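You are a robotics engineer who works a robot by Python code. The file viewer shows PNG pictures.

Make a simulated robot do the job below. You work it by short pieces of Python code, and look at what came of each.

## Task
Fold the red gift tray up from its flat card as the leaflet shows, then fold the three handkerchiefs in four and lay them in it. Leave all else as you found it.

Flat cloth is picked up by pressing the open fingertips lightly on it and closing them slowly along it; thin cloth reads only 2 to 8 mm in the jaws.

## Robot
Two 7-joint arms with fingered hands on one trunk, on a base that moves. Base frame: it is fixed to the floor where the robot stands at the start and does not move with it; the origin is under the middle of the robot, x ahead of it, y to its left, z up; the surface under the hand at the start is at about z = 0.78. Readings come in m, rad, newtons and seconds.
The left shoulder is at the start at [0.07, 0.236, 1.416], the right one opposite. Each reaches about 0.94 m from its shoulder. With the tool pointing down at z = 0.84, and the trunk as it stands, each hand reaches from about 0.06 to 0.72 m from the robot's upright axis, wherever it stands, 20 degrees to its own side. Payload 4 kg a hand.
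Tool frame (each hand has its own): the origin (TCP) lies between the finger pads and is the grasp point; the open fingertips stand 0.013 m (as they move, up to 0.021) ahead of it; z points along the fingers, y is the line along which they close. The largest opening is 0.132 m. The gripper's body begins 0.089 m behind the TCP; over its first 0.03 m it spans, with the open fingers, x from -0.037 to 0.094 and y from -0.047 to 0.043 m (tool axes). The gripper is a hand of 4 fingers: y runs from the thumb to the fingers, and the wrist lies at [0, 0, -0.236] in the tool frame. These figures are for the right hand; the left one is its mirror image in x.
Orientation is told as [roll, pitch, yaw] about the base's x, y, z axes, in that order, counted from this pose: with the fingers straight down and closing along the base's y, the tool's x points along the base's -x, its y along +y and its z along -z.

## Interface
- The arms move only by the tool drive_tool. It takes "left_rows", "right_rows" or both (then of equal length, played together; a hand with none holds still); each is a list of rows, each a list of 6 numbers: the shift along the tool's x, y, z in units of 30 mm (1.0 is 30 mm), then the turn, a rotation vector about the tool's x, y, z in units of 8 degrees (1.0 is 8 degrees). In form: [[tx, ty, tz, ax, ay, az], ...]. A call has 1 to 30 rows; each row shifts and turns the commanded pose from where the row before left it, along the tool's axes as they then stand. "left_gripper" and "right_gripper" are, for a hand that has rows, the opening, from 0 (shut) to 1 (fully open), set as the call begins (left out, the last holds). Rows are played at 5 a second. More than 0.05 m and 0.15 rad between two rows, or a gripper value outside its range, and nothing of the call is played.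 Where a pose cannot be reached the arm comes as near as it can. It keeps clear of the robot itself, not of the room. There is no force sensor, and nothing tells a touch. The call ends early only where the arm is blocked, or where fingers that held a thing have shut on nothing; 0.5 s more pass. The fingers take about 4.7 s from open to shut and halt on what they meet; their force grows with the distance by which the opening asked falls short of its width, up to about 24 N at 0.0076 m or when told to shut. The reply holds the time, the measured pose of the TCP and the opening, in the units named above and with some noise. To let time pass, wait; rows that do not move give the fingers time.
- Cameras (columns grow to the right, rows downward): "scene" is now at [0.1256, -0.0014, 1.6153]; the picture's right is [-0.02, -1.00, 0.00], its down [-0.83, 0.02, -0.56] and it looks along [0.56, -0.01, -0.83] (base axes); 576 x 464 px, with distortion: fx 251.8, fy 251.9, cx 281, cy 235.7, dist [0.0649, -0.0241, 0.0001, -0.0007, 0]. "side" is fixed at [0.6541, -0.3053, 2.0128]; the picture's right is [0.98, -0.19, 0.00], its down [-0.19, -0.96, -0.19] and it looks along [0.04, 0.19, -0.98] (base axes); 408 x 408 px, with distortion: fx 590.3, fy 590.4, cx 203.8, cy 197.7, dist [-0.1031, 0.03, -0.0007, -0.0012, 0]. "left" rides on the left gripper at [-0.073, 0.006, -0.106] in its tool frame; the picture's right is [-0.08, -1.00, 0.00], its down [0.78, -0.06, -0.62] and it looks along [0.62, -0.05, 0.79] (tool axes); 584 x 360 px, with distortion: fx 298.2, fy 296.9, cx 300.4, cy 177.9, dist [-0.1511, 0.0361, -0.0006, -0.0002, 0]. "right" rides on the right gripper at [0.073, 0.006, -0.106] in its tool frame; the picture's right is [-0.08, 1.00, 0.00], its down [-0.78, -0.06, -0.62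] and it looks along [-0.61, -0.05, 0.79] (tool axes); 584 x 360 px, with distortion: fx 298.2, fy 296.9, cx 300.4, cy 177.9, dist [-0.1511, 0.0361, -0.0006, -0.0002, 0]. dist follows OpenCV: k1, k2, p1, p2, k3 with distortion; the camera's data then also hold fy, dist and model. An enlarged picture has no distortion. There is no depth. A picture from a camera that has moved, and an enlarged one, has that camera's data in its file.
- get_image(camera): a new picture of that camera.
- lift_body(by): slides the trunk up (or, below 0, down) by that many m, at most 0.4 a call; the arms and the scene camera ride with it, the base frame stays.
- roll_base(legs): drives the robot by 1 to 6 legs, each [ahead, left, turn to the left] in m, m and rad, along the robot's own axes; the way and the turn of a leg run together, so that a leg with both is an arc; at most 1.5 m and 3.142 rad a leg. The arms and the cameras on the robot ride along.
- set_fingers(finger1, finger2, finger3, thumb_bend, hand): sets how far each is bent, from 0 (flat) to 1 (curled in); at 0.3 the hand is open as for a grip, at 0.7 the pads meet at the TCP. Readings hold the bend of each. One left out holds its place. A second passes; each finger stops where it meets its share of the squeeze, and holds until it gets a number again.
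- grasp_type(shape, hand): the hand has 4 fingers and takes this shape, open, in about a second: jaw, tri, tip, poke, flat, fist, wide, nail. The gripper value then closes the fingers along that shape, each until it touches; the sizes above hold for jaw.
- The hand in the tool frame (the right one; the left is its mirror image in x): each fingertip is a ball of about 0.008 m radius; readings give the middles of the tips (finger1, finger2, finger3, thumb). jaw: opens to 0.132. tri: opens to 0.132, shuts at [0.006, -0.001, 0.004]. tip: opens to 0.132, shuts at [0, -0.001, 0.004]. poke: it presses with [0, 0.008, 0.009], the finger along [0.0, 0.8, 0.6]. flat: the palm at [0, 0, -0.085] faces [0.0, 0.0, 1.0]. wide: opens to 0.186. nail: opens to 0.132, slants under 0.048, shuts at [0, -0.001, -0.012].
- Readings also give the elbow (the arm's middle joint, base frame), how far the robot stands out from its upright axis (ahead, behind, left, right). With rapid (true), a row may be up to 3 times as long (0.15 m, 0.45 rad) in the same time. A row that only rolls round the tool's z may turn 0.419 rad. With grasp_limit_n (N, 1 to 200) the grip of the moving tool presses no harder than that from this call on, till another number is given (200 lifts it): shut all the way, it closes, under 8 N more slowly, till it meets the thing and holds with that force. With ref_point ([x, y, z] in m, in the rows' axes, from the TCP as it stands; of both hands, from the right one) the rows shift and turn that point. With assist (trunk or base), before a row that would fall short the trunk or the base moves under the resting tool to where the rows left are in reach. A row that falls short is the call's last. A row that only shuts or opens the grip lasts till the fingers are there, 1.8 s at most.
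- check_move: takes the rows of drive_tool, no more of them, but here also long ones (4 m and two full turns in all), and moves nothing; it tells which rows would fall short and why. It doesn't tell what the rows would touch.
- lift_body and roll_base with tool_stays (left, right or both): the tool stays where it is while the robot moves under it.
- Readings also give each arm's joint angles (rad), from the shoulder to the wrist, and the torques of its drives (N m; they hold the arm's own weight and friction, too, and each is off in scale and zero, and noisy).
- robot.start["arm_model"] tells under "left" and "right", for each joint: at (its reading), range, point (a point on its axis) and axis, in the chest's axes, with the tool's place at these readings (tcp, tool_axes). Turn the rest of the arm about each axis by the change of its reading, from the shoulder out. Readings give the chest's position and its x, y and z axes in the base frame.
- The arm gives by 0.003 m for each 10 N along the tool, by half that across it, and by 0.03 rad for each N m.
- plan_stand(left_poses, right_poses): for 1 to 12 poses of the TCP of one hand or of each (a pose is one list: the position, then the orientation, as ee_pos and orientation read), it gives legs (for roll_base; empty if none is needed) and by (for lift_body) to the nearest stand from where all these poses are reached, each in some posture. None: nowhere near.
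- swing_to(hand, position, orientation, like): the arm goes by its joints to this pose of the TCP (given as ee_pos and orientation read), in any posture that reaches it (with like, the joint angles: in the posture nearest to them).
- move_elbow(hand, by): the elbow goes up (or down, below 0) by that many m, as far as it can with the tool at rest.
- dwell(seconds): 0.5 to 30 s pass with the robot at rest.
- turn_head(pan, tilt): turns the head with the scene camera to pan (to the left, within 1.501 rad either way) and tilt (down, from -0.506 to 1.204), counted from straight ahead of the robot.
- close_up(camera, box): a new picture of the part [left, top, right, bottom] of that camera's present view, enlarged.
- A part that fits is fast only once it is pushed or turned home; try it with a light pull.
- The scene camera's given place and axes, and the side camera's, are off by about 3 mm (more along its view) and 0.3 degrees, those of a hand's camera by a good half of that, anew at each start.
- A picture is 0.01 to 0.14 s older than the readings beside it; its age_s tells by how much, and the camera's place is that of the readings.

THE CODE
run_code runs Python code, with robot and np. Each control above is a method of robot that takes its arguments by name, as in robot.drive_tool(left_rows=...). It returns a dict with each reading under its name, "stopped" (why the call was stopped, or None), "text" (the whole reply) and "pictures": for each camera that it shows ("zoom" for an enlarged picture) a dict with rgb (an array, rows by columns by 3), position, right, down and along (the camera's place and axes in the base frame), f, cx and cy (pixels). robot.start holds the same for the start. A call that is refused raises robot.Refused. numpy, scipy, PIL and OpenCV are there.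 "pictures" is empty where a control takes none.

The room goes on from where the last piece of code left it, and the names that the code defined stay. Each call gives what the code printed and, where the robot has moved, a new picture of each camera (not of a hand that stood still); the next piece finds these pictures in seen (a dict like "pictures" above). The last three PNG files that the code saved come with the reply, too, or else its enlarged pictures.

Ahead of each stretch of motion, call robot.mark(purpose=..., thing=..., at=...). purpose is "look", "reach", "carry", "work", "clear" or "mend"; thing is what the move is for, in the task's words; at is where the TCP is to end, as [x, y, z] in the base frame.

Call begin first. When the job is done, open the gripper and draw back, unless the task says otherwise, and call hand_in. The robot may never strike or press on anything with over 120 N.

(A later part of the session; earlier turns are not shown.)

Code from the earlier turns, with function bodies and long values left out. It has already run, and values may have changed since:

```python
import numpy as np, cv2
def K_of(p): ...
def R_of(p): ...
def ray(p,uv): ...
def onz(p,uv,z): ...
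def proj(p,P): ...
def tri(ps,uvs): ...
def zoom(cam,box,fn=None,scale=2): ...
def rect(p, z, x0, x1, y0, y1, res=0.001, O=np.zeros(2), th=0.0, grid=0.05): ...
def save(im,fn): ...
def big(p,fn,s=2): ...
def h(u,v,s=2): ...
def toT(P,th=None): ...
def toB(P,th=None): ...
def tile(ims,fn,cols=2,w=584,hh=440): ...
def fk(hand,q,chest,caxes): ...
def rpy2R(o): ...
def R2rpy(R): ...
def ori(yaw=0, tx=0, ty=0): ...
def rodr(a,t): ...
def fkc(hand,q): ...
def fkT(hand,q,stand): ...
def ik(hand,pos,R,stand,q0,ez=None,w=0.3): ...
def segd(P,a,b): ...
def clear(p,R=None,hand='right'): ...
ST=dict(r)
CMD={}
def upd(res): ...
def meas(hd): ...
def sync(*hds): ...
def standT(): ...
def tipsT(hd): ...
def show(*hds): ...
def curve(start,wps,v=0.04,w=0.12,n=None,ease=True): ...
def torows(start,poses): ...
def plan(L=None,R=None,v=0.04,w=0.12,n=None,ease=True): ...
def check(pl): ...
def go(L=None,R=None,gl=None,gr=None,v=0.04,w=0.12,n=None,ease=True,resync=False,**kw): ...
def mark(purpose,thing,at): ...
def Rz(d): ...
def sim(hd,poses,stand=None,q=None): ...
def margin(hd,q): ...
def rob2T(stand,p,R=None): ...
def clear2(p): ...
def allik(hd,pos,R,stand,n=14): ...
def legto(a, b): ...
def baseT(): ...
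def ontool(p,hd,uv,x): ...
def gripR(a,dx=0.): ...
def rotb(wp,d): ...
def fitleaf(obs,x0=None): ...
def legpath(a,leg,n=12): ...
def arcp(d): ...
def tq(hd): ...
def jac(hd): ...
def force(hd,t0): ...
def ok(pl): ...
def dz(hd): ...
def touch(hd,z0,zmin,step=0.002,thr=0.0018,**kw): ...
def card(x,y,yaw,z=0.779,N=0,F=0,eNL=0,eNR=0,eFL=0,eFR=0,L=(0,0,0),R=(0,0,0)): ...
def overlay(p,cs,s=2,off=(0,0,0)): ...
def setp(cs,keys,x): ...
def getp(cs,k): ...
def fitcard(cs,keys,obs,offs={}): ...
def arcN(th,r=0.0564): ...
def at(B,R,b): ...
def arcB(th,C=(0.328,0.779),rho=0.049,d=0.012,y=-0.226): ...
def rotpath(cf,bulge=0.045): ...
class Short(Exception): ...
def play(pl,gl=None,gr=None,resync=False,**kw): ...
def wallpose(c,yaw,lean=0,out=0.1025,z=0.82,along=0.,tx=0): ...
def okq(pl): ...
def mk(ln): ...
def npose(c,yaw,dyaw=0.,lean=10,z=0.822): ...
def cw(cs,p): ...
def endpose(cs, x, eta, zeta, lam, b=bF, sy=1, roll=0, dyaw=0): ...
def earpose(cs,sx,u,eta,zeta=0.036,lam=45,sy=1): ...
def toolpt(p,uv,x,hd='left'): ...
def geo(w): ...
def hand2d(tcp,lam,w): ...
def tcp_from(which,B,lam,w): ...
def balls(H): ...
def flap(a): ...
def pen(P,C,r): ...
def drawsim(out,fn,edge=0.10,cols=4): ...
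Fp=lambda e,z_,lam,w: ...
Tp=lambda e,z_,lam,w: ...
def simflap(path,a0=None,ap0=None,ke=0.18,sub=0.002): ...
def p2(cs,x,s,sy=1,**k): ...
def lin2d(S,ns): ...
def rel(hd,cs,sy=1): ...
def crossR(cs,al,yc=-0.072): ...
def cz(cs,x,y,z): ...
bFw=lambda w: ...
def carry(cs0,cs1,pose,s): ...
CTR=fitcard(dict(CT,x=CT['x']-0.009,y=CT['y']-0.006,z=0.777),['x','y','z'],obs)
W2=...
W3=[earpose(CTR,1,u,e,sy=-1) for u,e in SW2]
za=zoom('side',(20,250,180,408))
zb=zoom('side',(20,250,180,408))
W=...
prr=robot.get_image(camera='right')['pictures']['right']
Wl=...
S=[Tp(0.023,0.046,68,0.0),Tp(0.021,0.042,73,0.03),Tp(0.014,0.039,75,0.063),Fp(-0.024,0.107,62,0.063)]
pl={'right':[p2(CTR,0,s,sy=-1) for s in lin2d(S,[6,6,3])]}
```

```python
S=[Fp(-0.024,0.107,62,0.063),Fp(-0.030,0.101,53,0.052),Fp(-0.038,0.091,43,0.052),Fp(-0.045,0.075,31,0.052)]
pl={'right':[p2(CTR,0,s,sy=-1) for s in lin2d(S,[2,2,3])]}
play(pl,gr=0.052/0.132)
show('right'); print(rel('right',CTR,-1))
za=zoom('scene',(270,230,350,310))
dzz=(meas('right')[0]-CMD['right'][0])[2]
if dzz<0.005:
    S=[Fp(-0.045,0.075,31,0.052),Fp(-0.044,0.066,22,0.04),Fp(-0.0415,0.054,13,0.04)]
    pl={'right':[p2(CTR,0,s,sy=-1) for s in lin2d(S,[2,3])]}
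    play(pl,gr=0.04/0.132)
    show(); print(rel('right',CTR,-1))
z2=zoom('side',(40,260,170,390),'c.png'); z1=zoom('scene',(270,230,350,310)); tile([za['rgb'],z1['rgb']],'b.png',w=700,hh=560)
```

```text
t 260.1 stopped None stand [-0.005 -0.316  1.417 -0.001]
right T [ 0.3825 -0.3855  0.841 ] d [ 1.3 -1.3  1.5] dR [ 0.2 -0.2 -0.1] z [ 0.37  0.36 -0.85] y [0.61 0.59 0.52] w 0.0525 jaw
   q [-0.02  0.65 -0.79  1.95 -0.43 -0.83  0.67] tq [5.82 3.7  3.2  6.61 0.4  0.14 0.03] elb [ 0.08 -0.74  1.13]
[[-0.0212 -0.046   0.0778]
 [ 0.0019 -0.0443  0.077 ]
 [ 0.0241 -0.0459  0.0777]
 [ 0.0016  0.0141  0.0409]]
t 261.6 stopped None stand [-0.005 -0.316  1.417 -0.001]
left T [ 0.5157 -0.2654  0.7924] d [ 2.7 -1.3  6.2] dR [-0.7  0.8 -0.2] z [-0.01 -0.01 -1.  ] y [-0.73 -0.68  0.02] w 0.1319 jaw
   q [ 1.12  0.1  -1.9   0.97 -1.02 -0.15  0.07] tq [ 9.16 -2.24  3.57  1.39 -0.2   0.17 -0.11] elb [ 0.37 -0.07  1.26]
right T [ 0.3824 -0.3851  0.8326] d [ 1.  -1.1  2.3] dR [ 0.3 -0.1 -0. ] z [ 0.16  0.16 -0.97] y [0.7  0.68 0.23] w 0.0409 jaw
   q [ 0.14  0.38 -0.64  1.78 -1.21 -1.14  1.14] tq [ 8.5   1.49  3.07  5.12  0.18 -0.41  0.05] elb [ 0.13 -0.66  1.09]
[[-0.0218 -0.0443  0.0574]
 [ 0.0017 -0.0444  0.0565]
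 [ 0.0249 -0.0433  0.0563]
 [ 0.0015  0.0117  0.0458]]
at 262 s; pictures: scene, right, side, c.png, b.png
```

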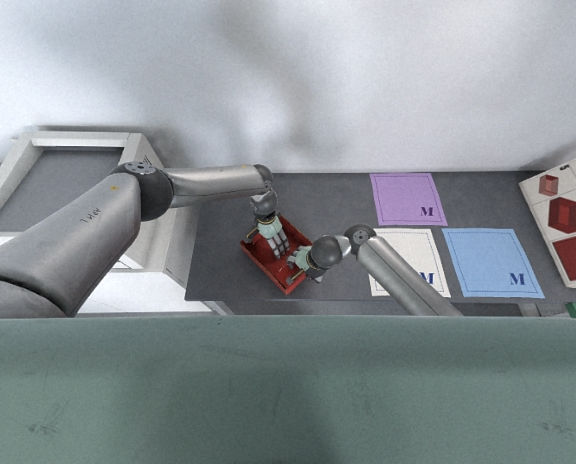

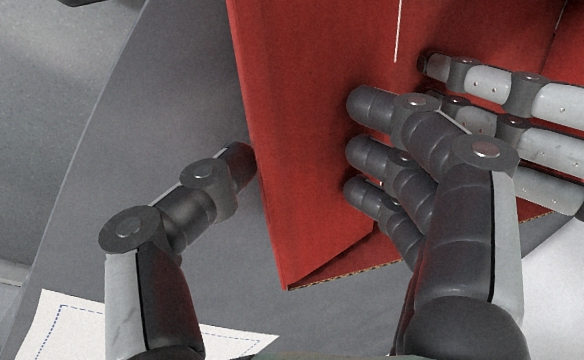

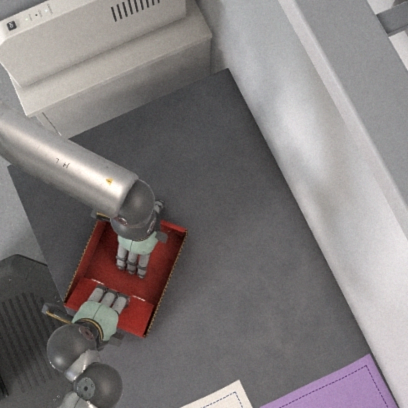

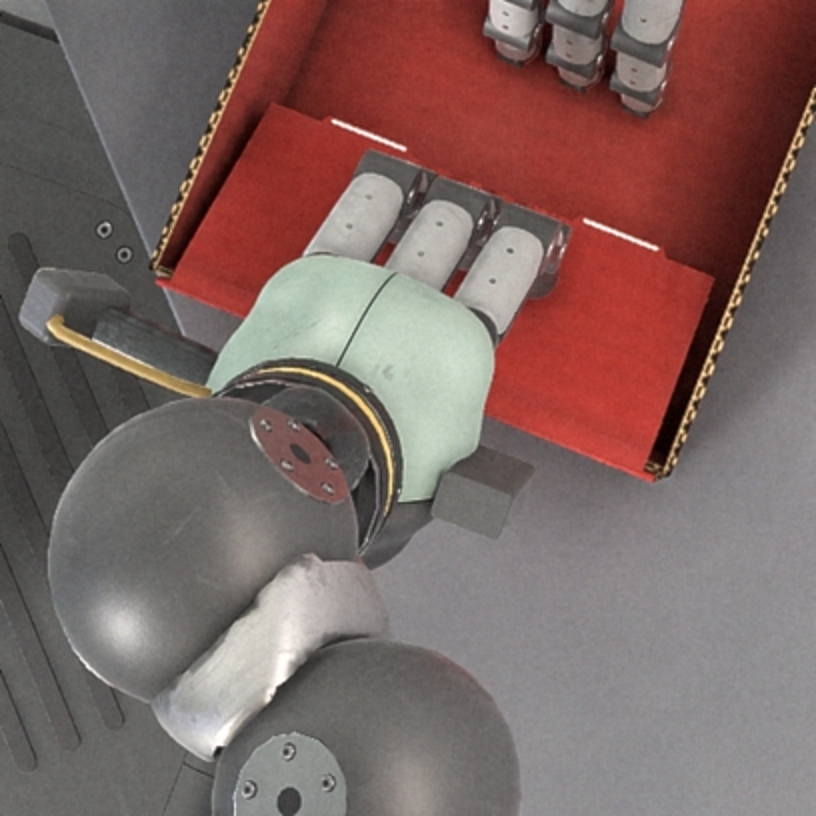

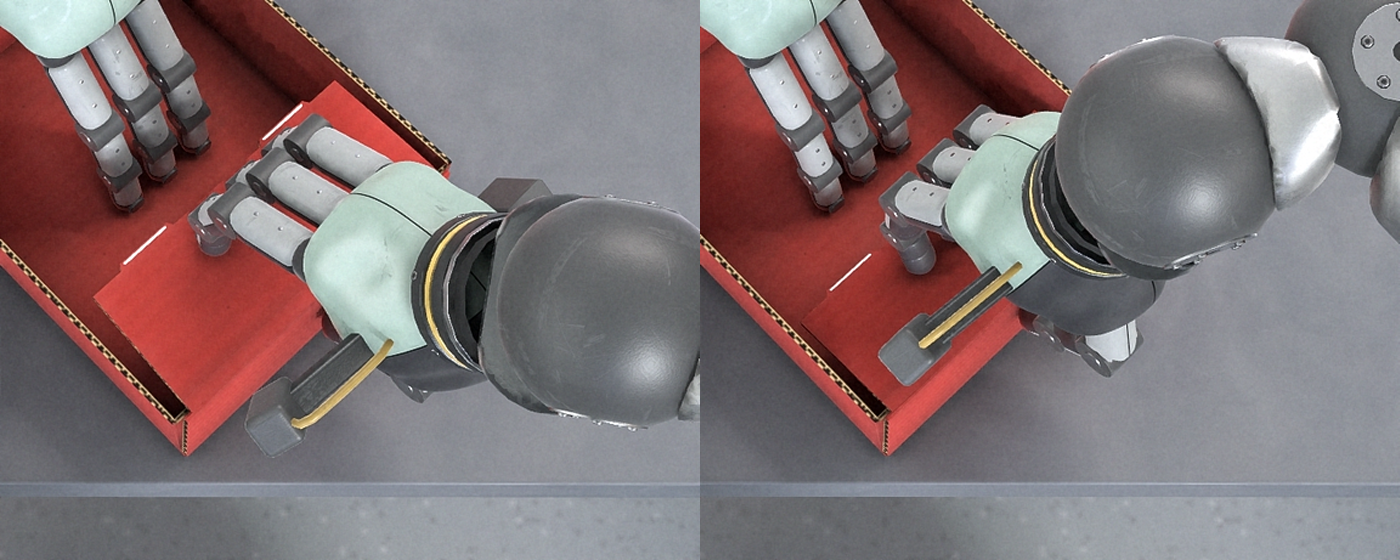

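```python
S=[Fp(-0.0415,0.054,13,0.04),Fp(-0.031,0.042,5,0.025),Fp(-0.0165,0.036,3,0.010),Fp(-0.0165,0.036,3,0.010)]
pl={'right':[p2(CTR,0,s,sy=-1) for s in lin2d(S,[3,3,3])]}
play(pl,gr=0)
show(); print(rel('right',CTR,-1))
z1=zoom('scene',(270,230,350,310),'b.png'); zr=zoom('right',(180,0,400,330),'a.png')
```

```text
t 263.8 stopped None stand [-0.004 -0.316  1.417 -0.001]
left T [ 0.5149 -0.2659  0.7921] d [ 1.8 -1.9  5.9] dR [-0.8  0.7 -0.2] z [-0.01 -0.01 -1.  ] y [-0.73 -0.68  0.02] w 0.1314 jaw
   q [ 1.12  0.11 -1.9   0.98 -1.02 -0.16  0.07] tq [ 9.04 -0.19  4.3  -0.35 -0.12 -0.22 -0.17] elb [ 0.37 -0.07  1.26]
right T [ 0.3785 -0.3892  0.8201] d [ 2.4 -0.   2.1] dR [ 0.3 -0.2 -0.3] z [ 0.04  0.04 -1.  ] y [0.72 0.69 0.06] w 0.0357 jaw
   q [ 0.53  0.41 -1.09  1.62 -1.41 -0.93  1.67] tq [10.73  1.66  3.76  4.61 -0.5   0.03  0.02] elb [ 0.24 -0.66  1.14]
[[-0.0212 -0.0358  0.0388]
 [ 0.0022 -0.0366  0.0389]
 [ 0.0243 -0.0351  0.0388]
 [ 0.0012  0.0148  0.0387]]
at 265 s; pictures: scene, right, side, b.png, a.png
```

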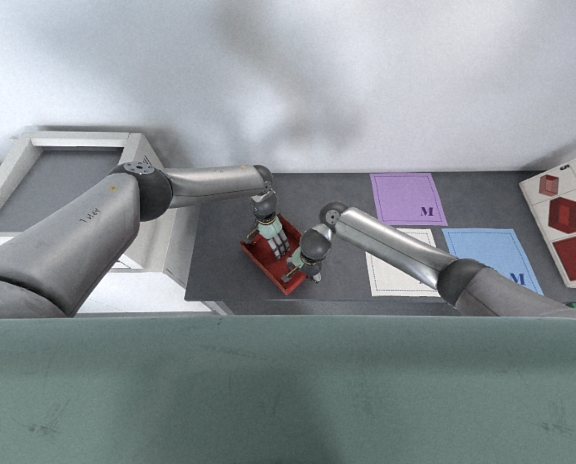

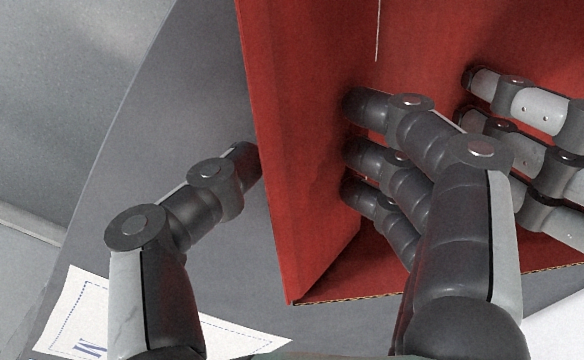

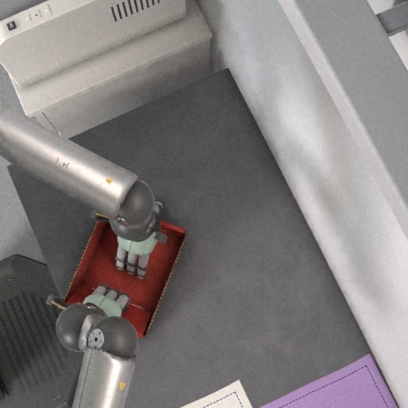

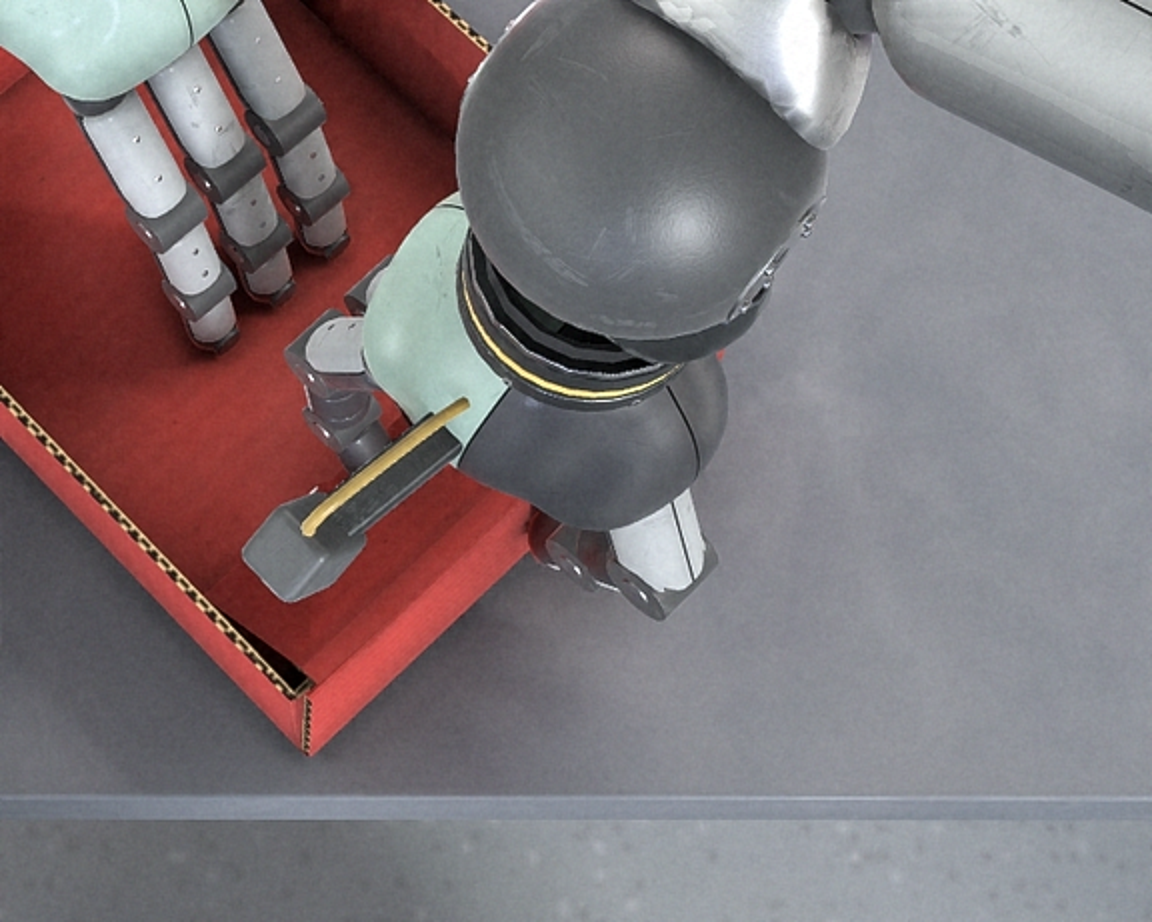

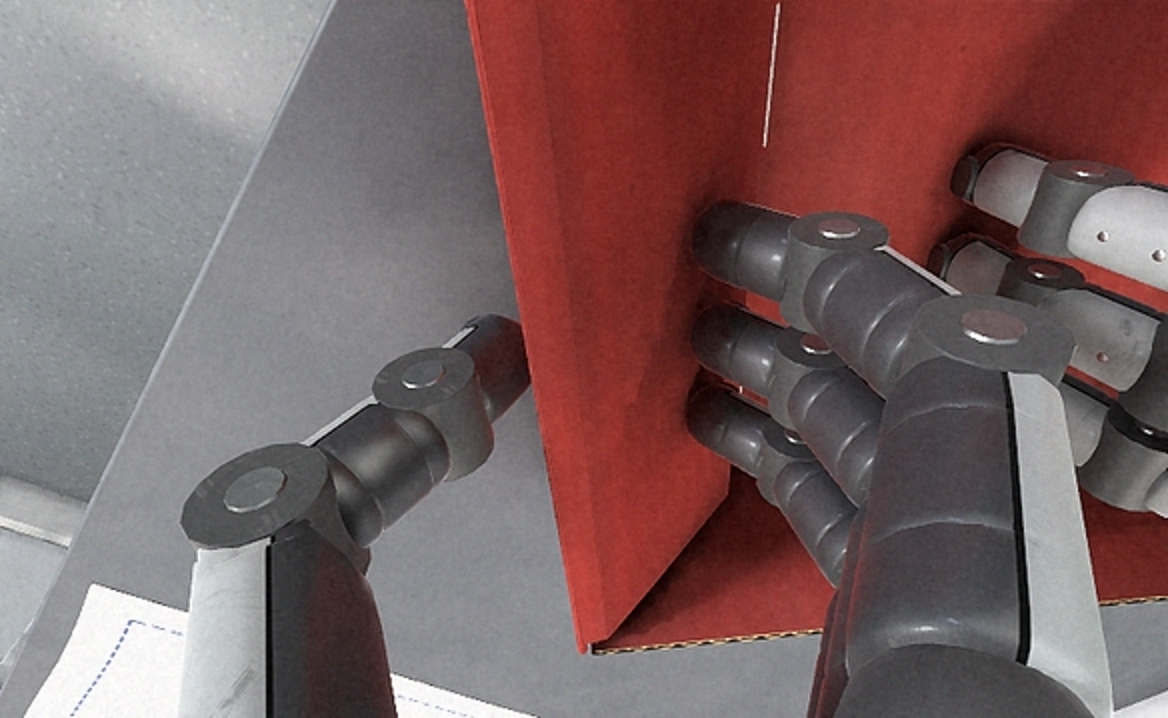

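```python
upd(robot.set_fingers(finger1=0.74,finger2=0.74,finger3=0.74,thumb_bend=0.69,hand='right'))
print(rel('right',CTR,-1),ST['right_bend'])
upd(robot.dwell(seconds=1.5))
show('right'); print(rel('right',CTR,-1),ST['right_bend'])
zr=zoom('right',(180,0,400,330),'a.png')
```

```text
[[-0.0207 -0.029   0.0375]
 [ 0.0022 -0.0268  0.0383]
 [ 0.0249 -0.0265  0.0373]
 [ 0.0013  0.0122  0.0356]] [0.62, 0.62, 0.62, 0.68]
t 269.3 stopped None stand [-0.005 -0.317  1.417 -0.001]
right T [ 0.377  -0.3911  0.8201] d [ 0.9 -1.9  2.1] dR [-0.1  0.1 -0.2] z [ 0.04  0.04 -1.  ] y [0.72 0.69 0.05] w 0.0313 fingers
   q [ 0.53  0.41 -1.09  1.62 -1.43 -0.92  1.68] tq [13.21 -0.3   5.34  4.9   0.7  -0.36  0.01] elb [ 0.24 -0.66  1.14]
[[-0.0205 -0.0287  0.0376]
 [ 0.0024 -0.0271  0.037 ]
 [ 0.0251 -0.0262  0.0374]
 [ 0.0011  0.0122  0.0342]] [0.61, 0.62, 0.62, 0.68]
at 269 s; pictures: scene, right, side, a.png
```

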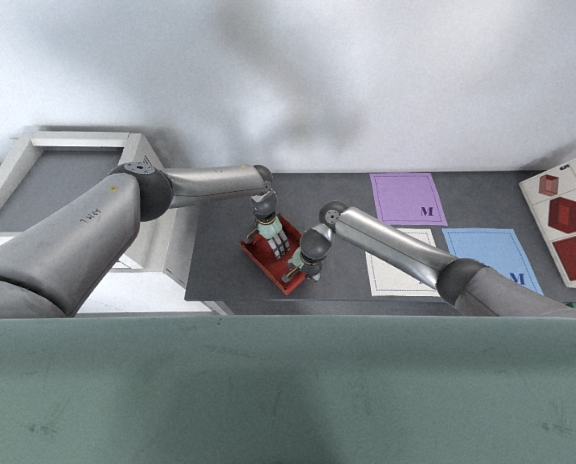

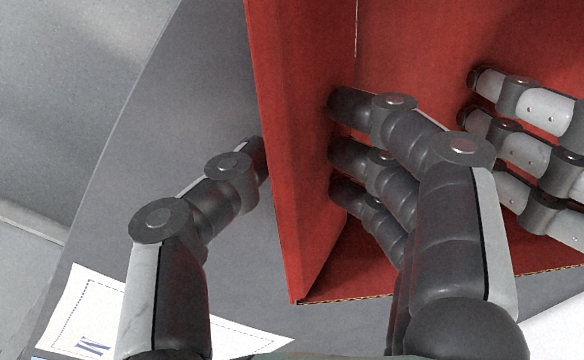

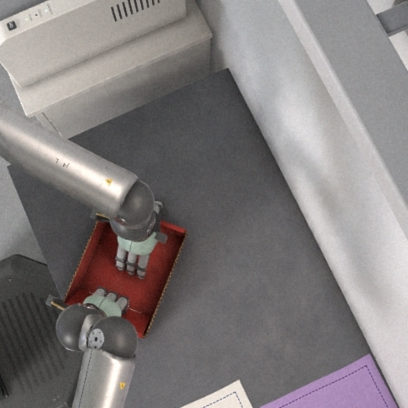

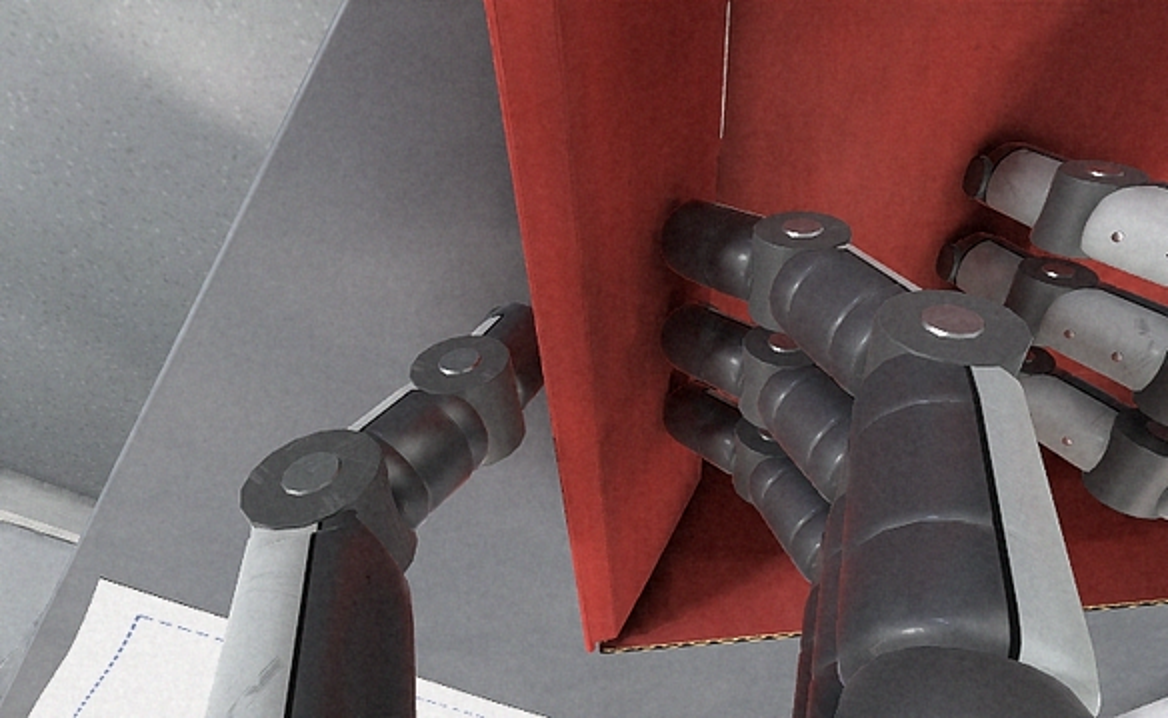

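```python
pc,Rc=CMD['right']; bt=np.array(ST['right_fingertips'][3]); Tb=pc+Rc@bt
R5=p2(CTR,0,((0,0),13,0),sy=-1)[1]
go(R=[at(Tb+[0,0,0.001],R5,bt)],n=8)
show('right'); print(rel('right',CTR,-1),ST['right_bend'])
zr=zoom('right',(180,0,400,330),'a.png')
```

```text
t 271.4 stopped None stand [-0.005 -0.317  1.416 -0.001]
right T [ 0.3757 -0.3924  0.8225] d [ 0.9 -1.9  0.5] dR [-0.1 -0.1 -0.3] z [ 0.16  0.15 -0.97] y [0.7  0.67 0.23] w 0.0316 fingers
   q [ 0.49  0.58 -1.18  1.8  -1.05 -0.91  1.47] tq [11.79  0.91  6.25  6.37  1.08  0.21  0.  ] elb [ 0.22 -0.72  1.15]
[[-0.0204 -0.0275  0.044 ]
 [ 0.0025 -0.026   0.0432]
 [ 0.0252 -0.025   0.0436]
 [ 0.0014  0.0127  0.0334]] [0.61, 0.62, 0.62, 0.68]
at 271 s; pictures: scene, right, side, a.png
```

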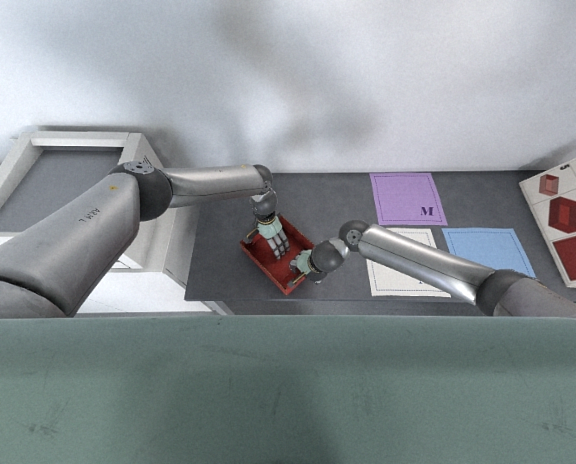

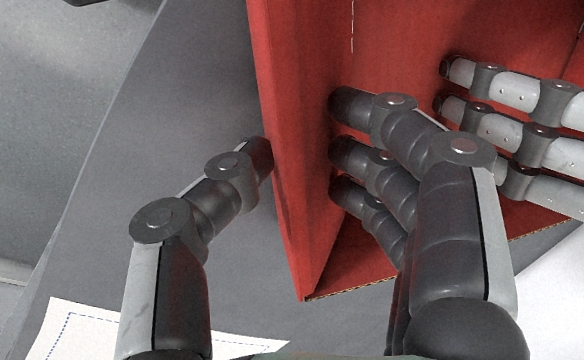

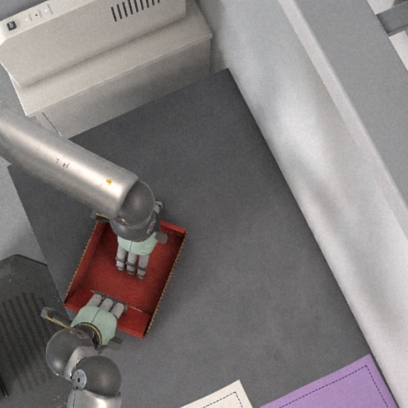

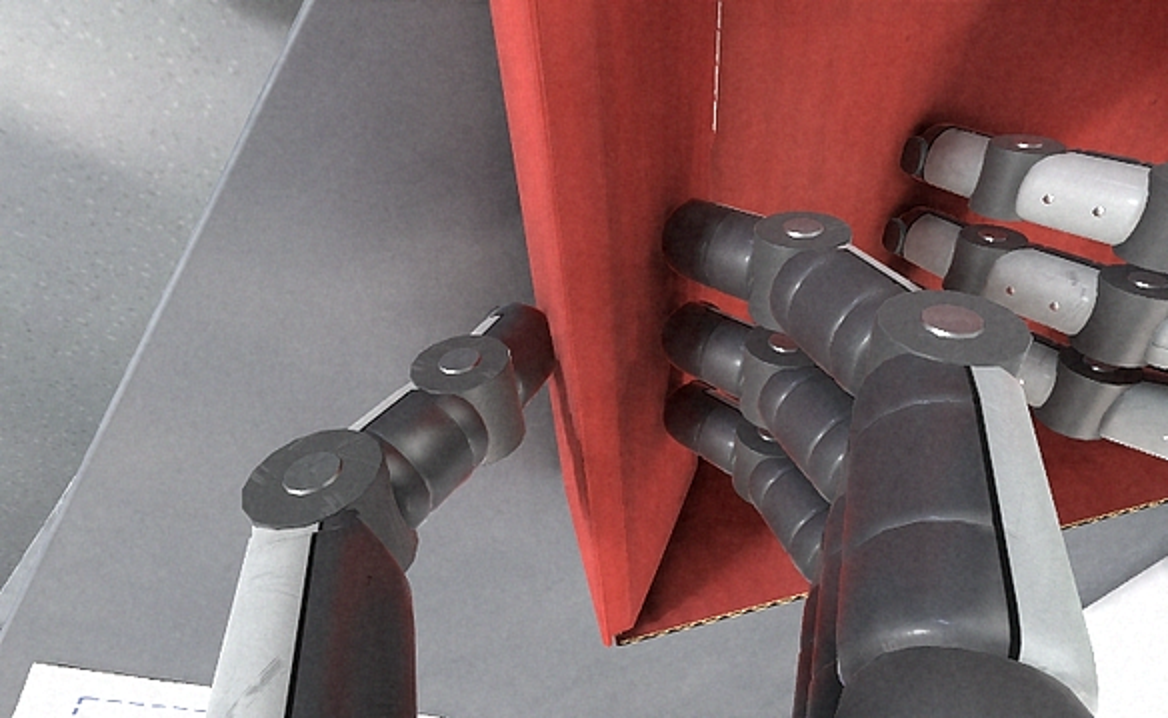

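```python
upd(robot.set_fingers(finger1=0.73,finger2=0.73,finger3=0.73,hand='right'))
show('right'); print(rel('right',CTR,-1),ST['right_bend'])
zr=zoom('right',(180,0,400,330),'a.png')
```

```text
t 272.3 stopped None stand [-0.005 -0.317  1.416 -0.001]
right T [ 0.376  -0.392   0.8225] d [ 1.2 -1.6  0.5] dR [-0.1 -0.1 -0.3] z [ 0.16  0.15 -0.97] y [0.7  0.67 0.23] w 0.027 fingers
   q [ 0.49  0.58 -1.18  1.8  -1.05 -0.91  1.47] tq [12.23  1.23  5.82  6.02  0.94  0.15 -0.01] elb [ 0.22 -0.72  1.15]
[[-0.021  -0.022   0.0426]
 [ 0.0022 -0.0213  0.0438]
 [ 0.0255 -0.0199  0.0435]
 [ 0.0013  0.0123  0.0334]] [0.65, 0.65, 0.65, 0.68]
at 272 s; pictures: scene, right, side, a.png
```

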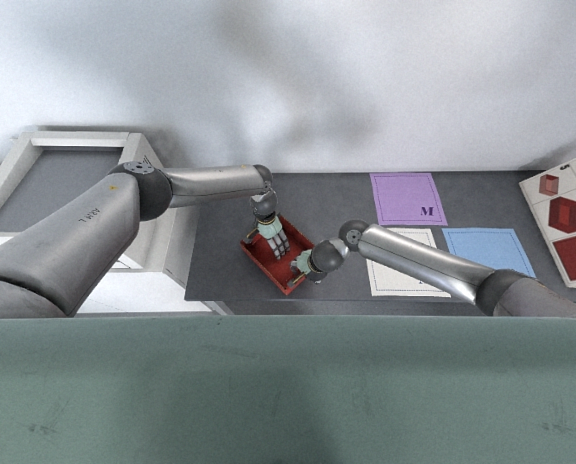

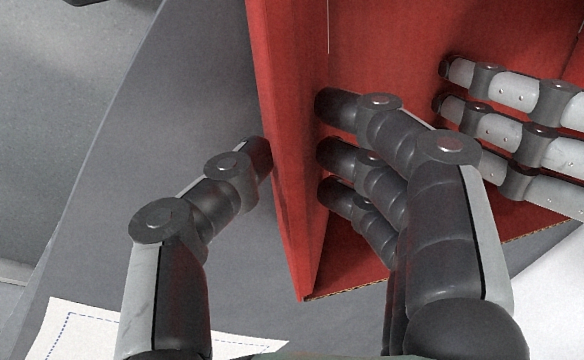

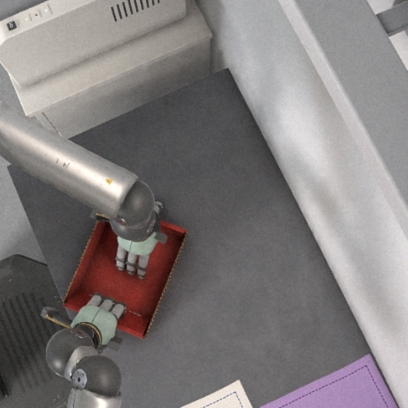

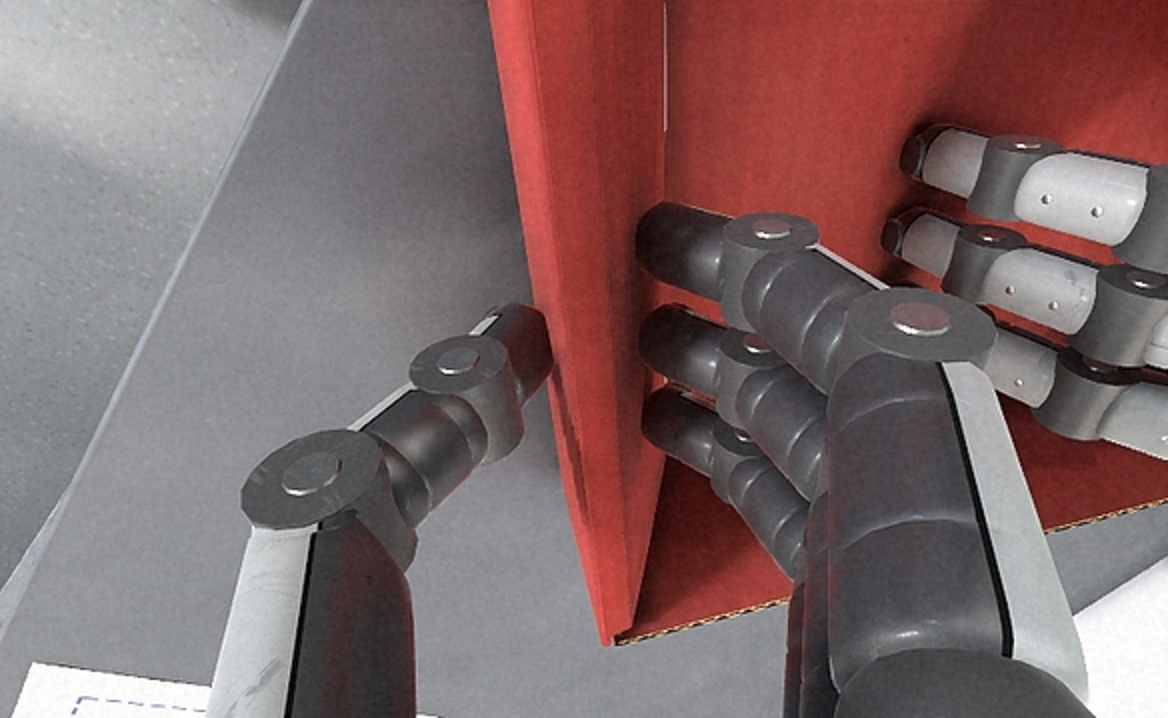

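```python
last=rel('right',CTR,-1)[:3,1].mean()
for k in range(3):
    upd(robot.set_fingers(finger1=0.74,finger2=0.74,finger3=0.74,hand='right'))
    r_=rel('right',CTR,-1); e=r_[:3,1].mean(); print(e,r_[3],ST['right_bend'])
    if r_[3,1]-e<0.025 or e-last<0.002: break
    last=e
show('right')
zr=zoom('right',(180,0,400,330),'a.png')
```

```text
-0.017333333333333336 [0.0017 0.0127 0.0336] [0.68, 0.69, 0.69, 0.68]
-0.016700000000000003 [0.0014 0.0122 0.0341] [0.69, 0.7, 0.7, 0.67]
t 274.5 stopped None stand [-0.004 -0.316  1.416 -0.001]
right T [ 0.3772 -0.3909  0.8229] d [ 2.5 -0.5  0.9] dR [-0.1 -0.1 -0.4] z [ 0.16  0.15 -0.97] y [0.7  0.67 0.23] w 0.0235 fingers
   q [ 0.49  0.58 -1.18  1.8  -1.05 -0.91  1.48] tq [ 9.58  2.99  4.01  4.8  -0.26 -0.06  0.02] elb [ 0.22 -0.72  1.15]
at 275 s; pictures: scene, right, side, a.png
```

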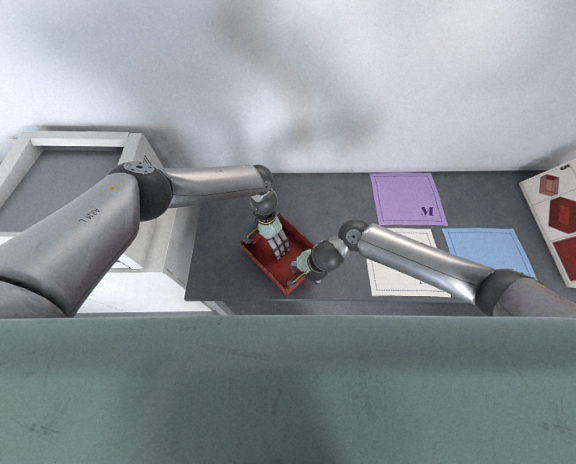

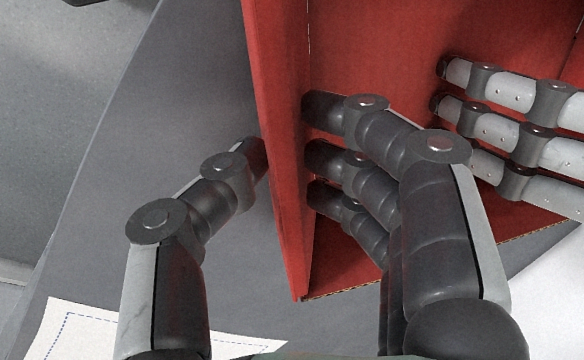

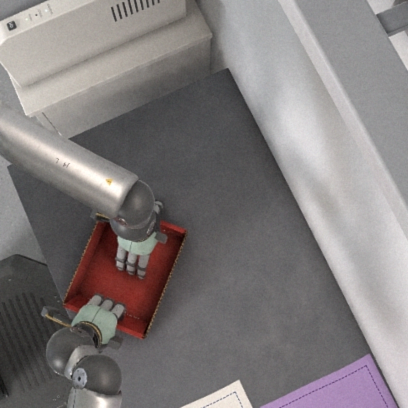

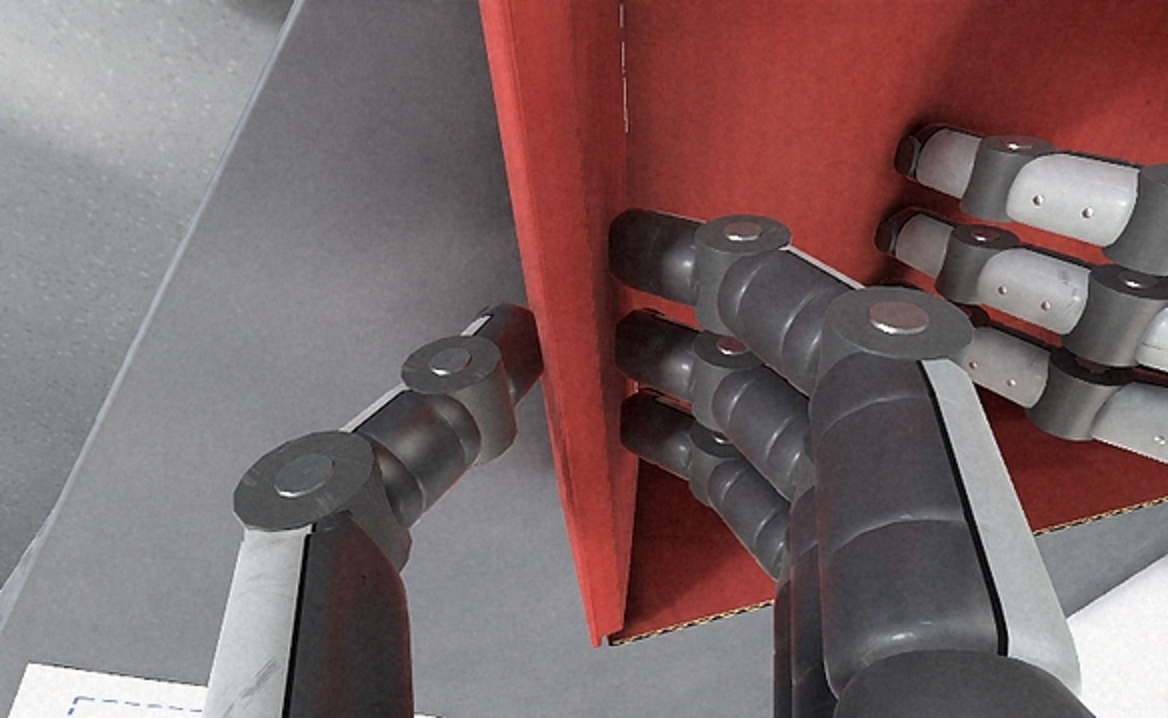

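```python
za=zoom('side',(105,290,160,345)); zb=zoom('side',(55,270,110,325)); zc=zoom('scene',(278,262,312,296)); zd=zoom('right',(280,0,340,75))
tile([za['rgb'],zb['rgb'],zc['rgb'],zd['rgb']],'b.png',w=640,hh=560)
```

```text
at 275 s; pictures: b.png
```

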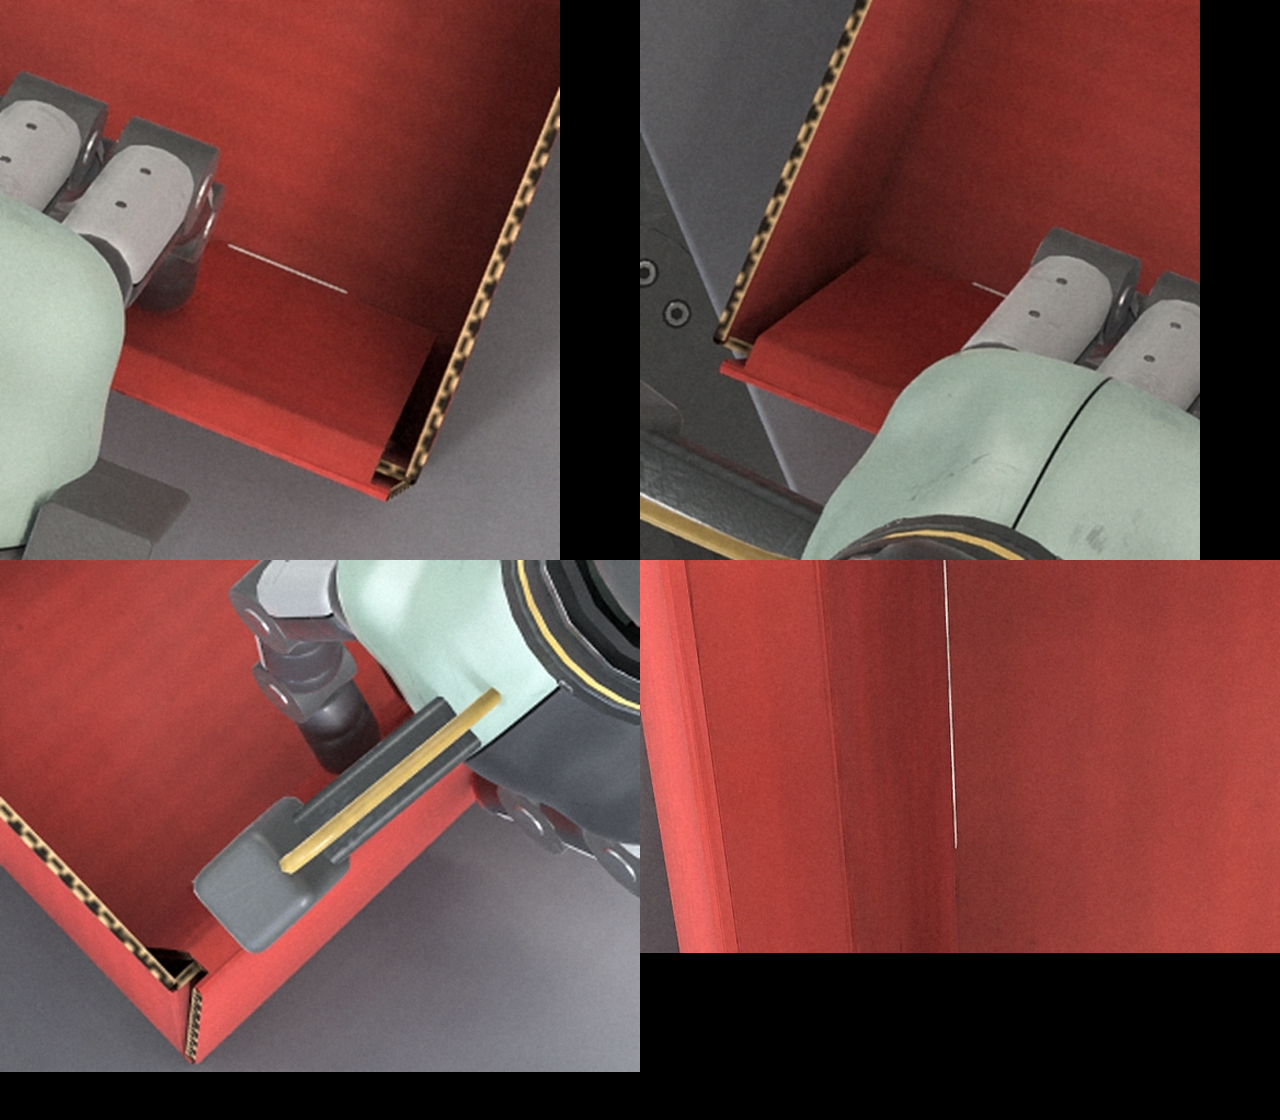

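```python
pc,Rc=CMD['right']; bt=np.array(ST['right_fingertips'][3]); Tb=pc+Rc@bt
R5=p2(CTR,0,((0,0),23,0),sy=-1)[1]
go(R=[at(Tb+[0,0,0.0005],R5,bt)],n=6)
print(rel('right',CTR,-1),ST['right_bend'])
upd(robot.set_fingers(finger1=0.76,finger2=0.76,finger3=0.76,hand='right'))
show('right'); print(rel('right',CTR,-1),ST['right_bend'])
za=zoom('side',(105,290,160,345)); zb=zoom('side',(55,270,110,325)); zc=zoom('scene',(278,262,312,296)); zd=zoom('right',(180,0,400,330))
tile([za['rgb'],zb['rgb'],zc['rgb'],zd['rgb']],'b.png',w=640,hh=560)
```

```text
[[-0.0216 -0.0135  0.0471]
 [ 0.0021 -0.0145  0.0484]
 [ 0.0244 -0.013   0.0478]
 [ 0.0014  0.0131  0.0331]] [0.69, 0.69, 0.7, 0.67]
t 277.1 stopped None stand [-0.004 -0.317  1.416 -0.001]
right T [ 0.3752 -0.3928  0.825 ] d [ 2.  -0.8 -0.5] dR [-0.1  0.2 -0.2] z [ 0.28  0.27 -0.92] y [0.66 0.64 0.39] w 0.0241 fingers
   q [ 0.41  0.73 -1.25  1.9  -0.6  -0.85  1.17] tq [ 7.72  4.63  3.52  6.53 -0.11  0.05  0.03] elb [ 0.18 -0.76  1.16]
[[-0.0216 -0.0138  0.0472]
 [ 0.0022 -0.0148  0.0485]
 [ 0.0244 -0.0133  0.0479]
 [ 0.0014  0.0129  0.0332]] [0.69, 0.7, 0.7, 0.67]
at 277 s; pictures: scene, right, side, b.png
```

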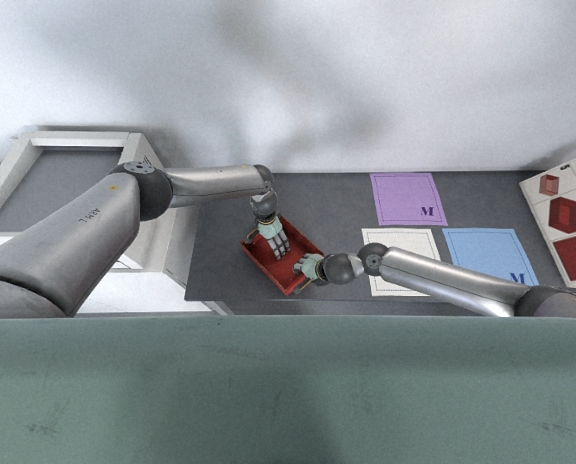

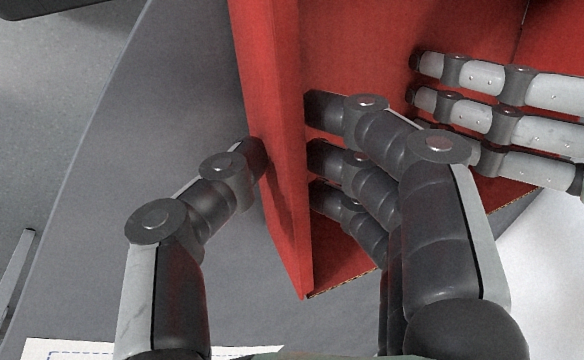

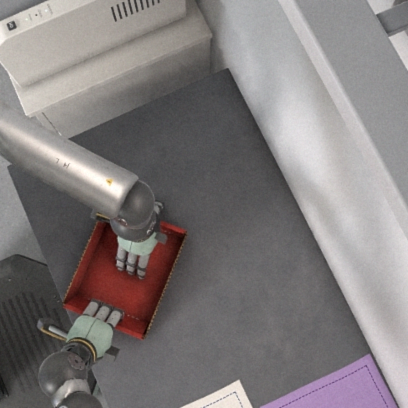

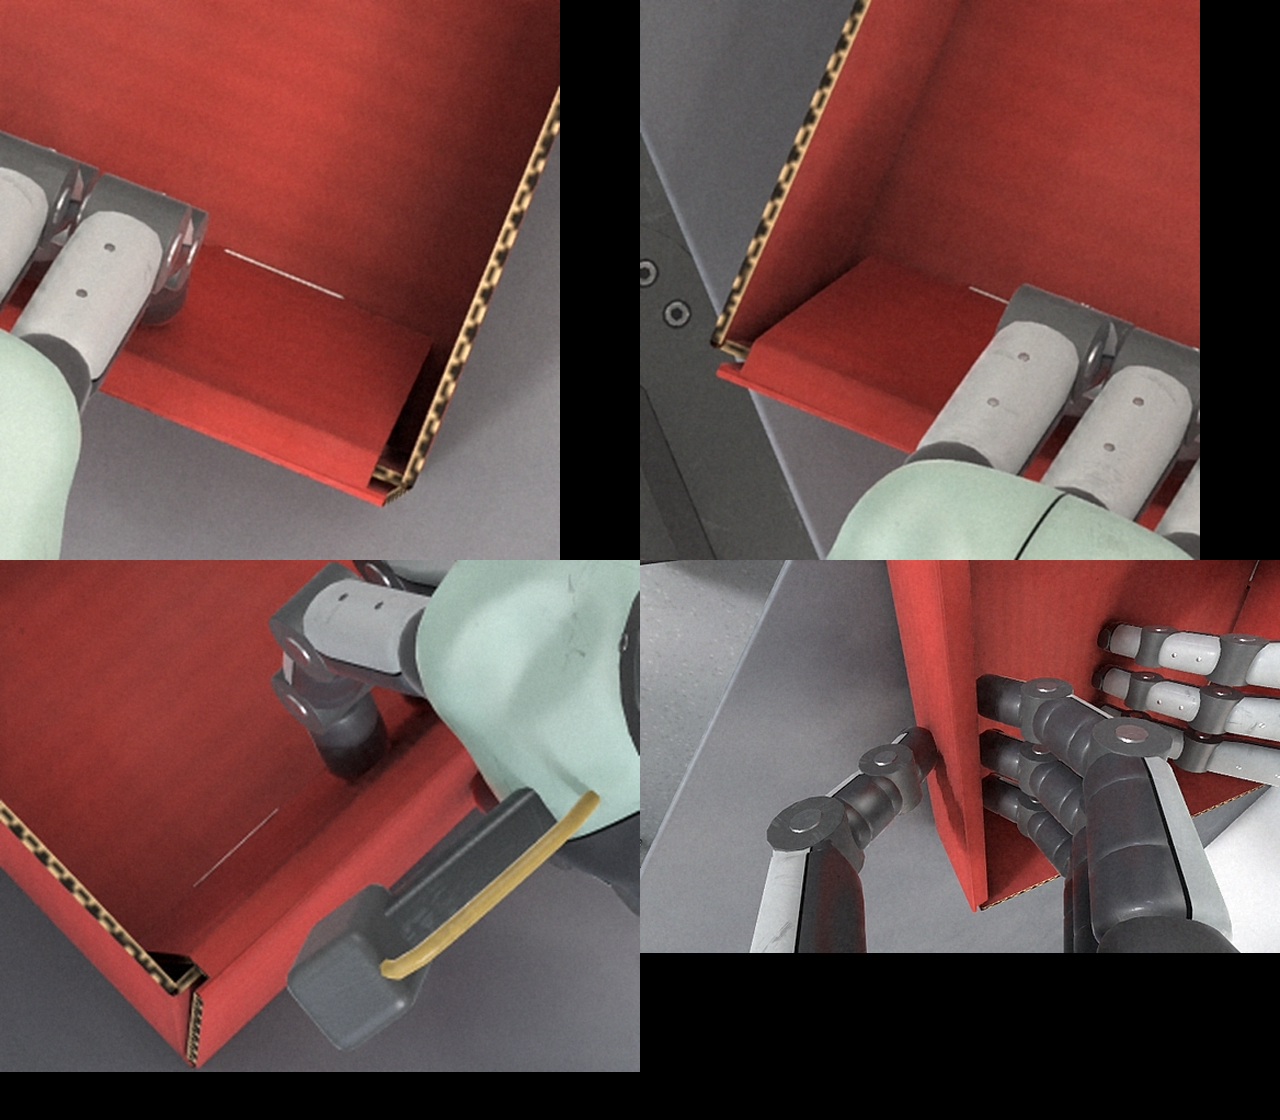

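```python
S=[Tp(0.013,0.033,23,0.015),Tp(0.015,0.032,14,0.04),Tp(0.0145,0.026,0,0.04)]
pl={'right':[p2(CTR,0,s,sy=-1) for s in lin2d(S,[5,4])]}
mark('mend','red gift tray inner wall',pl['right'][-1][0])
play(pl,gr=0.04/0.132)
show('right'); print(rel('right',CTR,-1),ST['right_bend'])
zd=zoom('right',(180,0,440,330),'a.png')
```

```text
t 279.4 stopped None stand [-0.005 -0.316  1.417 -0.001]
right T [ 0.3824 -0.3851  0.8076] d [ 0.6 -1.4  0.2] dR [ 0.1 -0.1 -0. ] z [ 0.  0. -1.] y [0.72 0.7  0.  ] w 0.0429 jaw
   q [ 0.62  0.37 -1.22  1.52 -1.39 -0.86  1.7 ] tq [14.54 -1.82  6.1   4.9   0.45  0.04  0.  ] elb [ 0.27 -0.65  1.15]
[[-0.0209 -0.0459  0.0243]
 [ 0.0017 -0.0436  0.0245]
 [ 0.025  -0.0446  0.0256]
 [ 0.0008  0.0142  0.0275]] [0.56, 0.57, 0.57, 0.58]
at 280 s; pictures: scene, right, side, a.png
```

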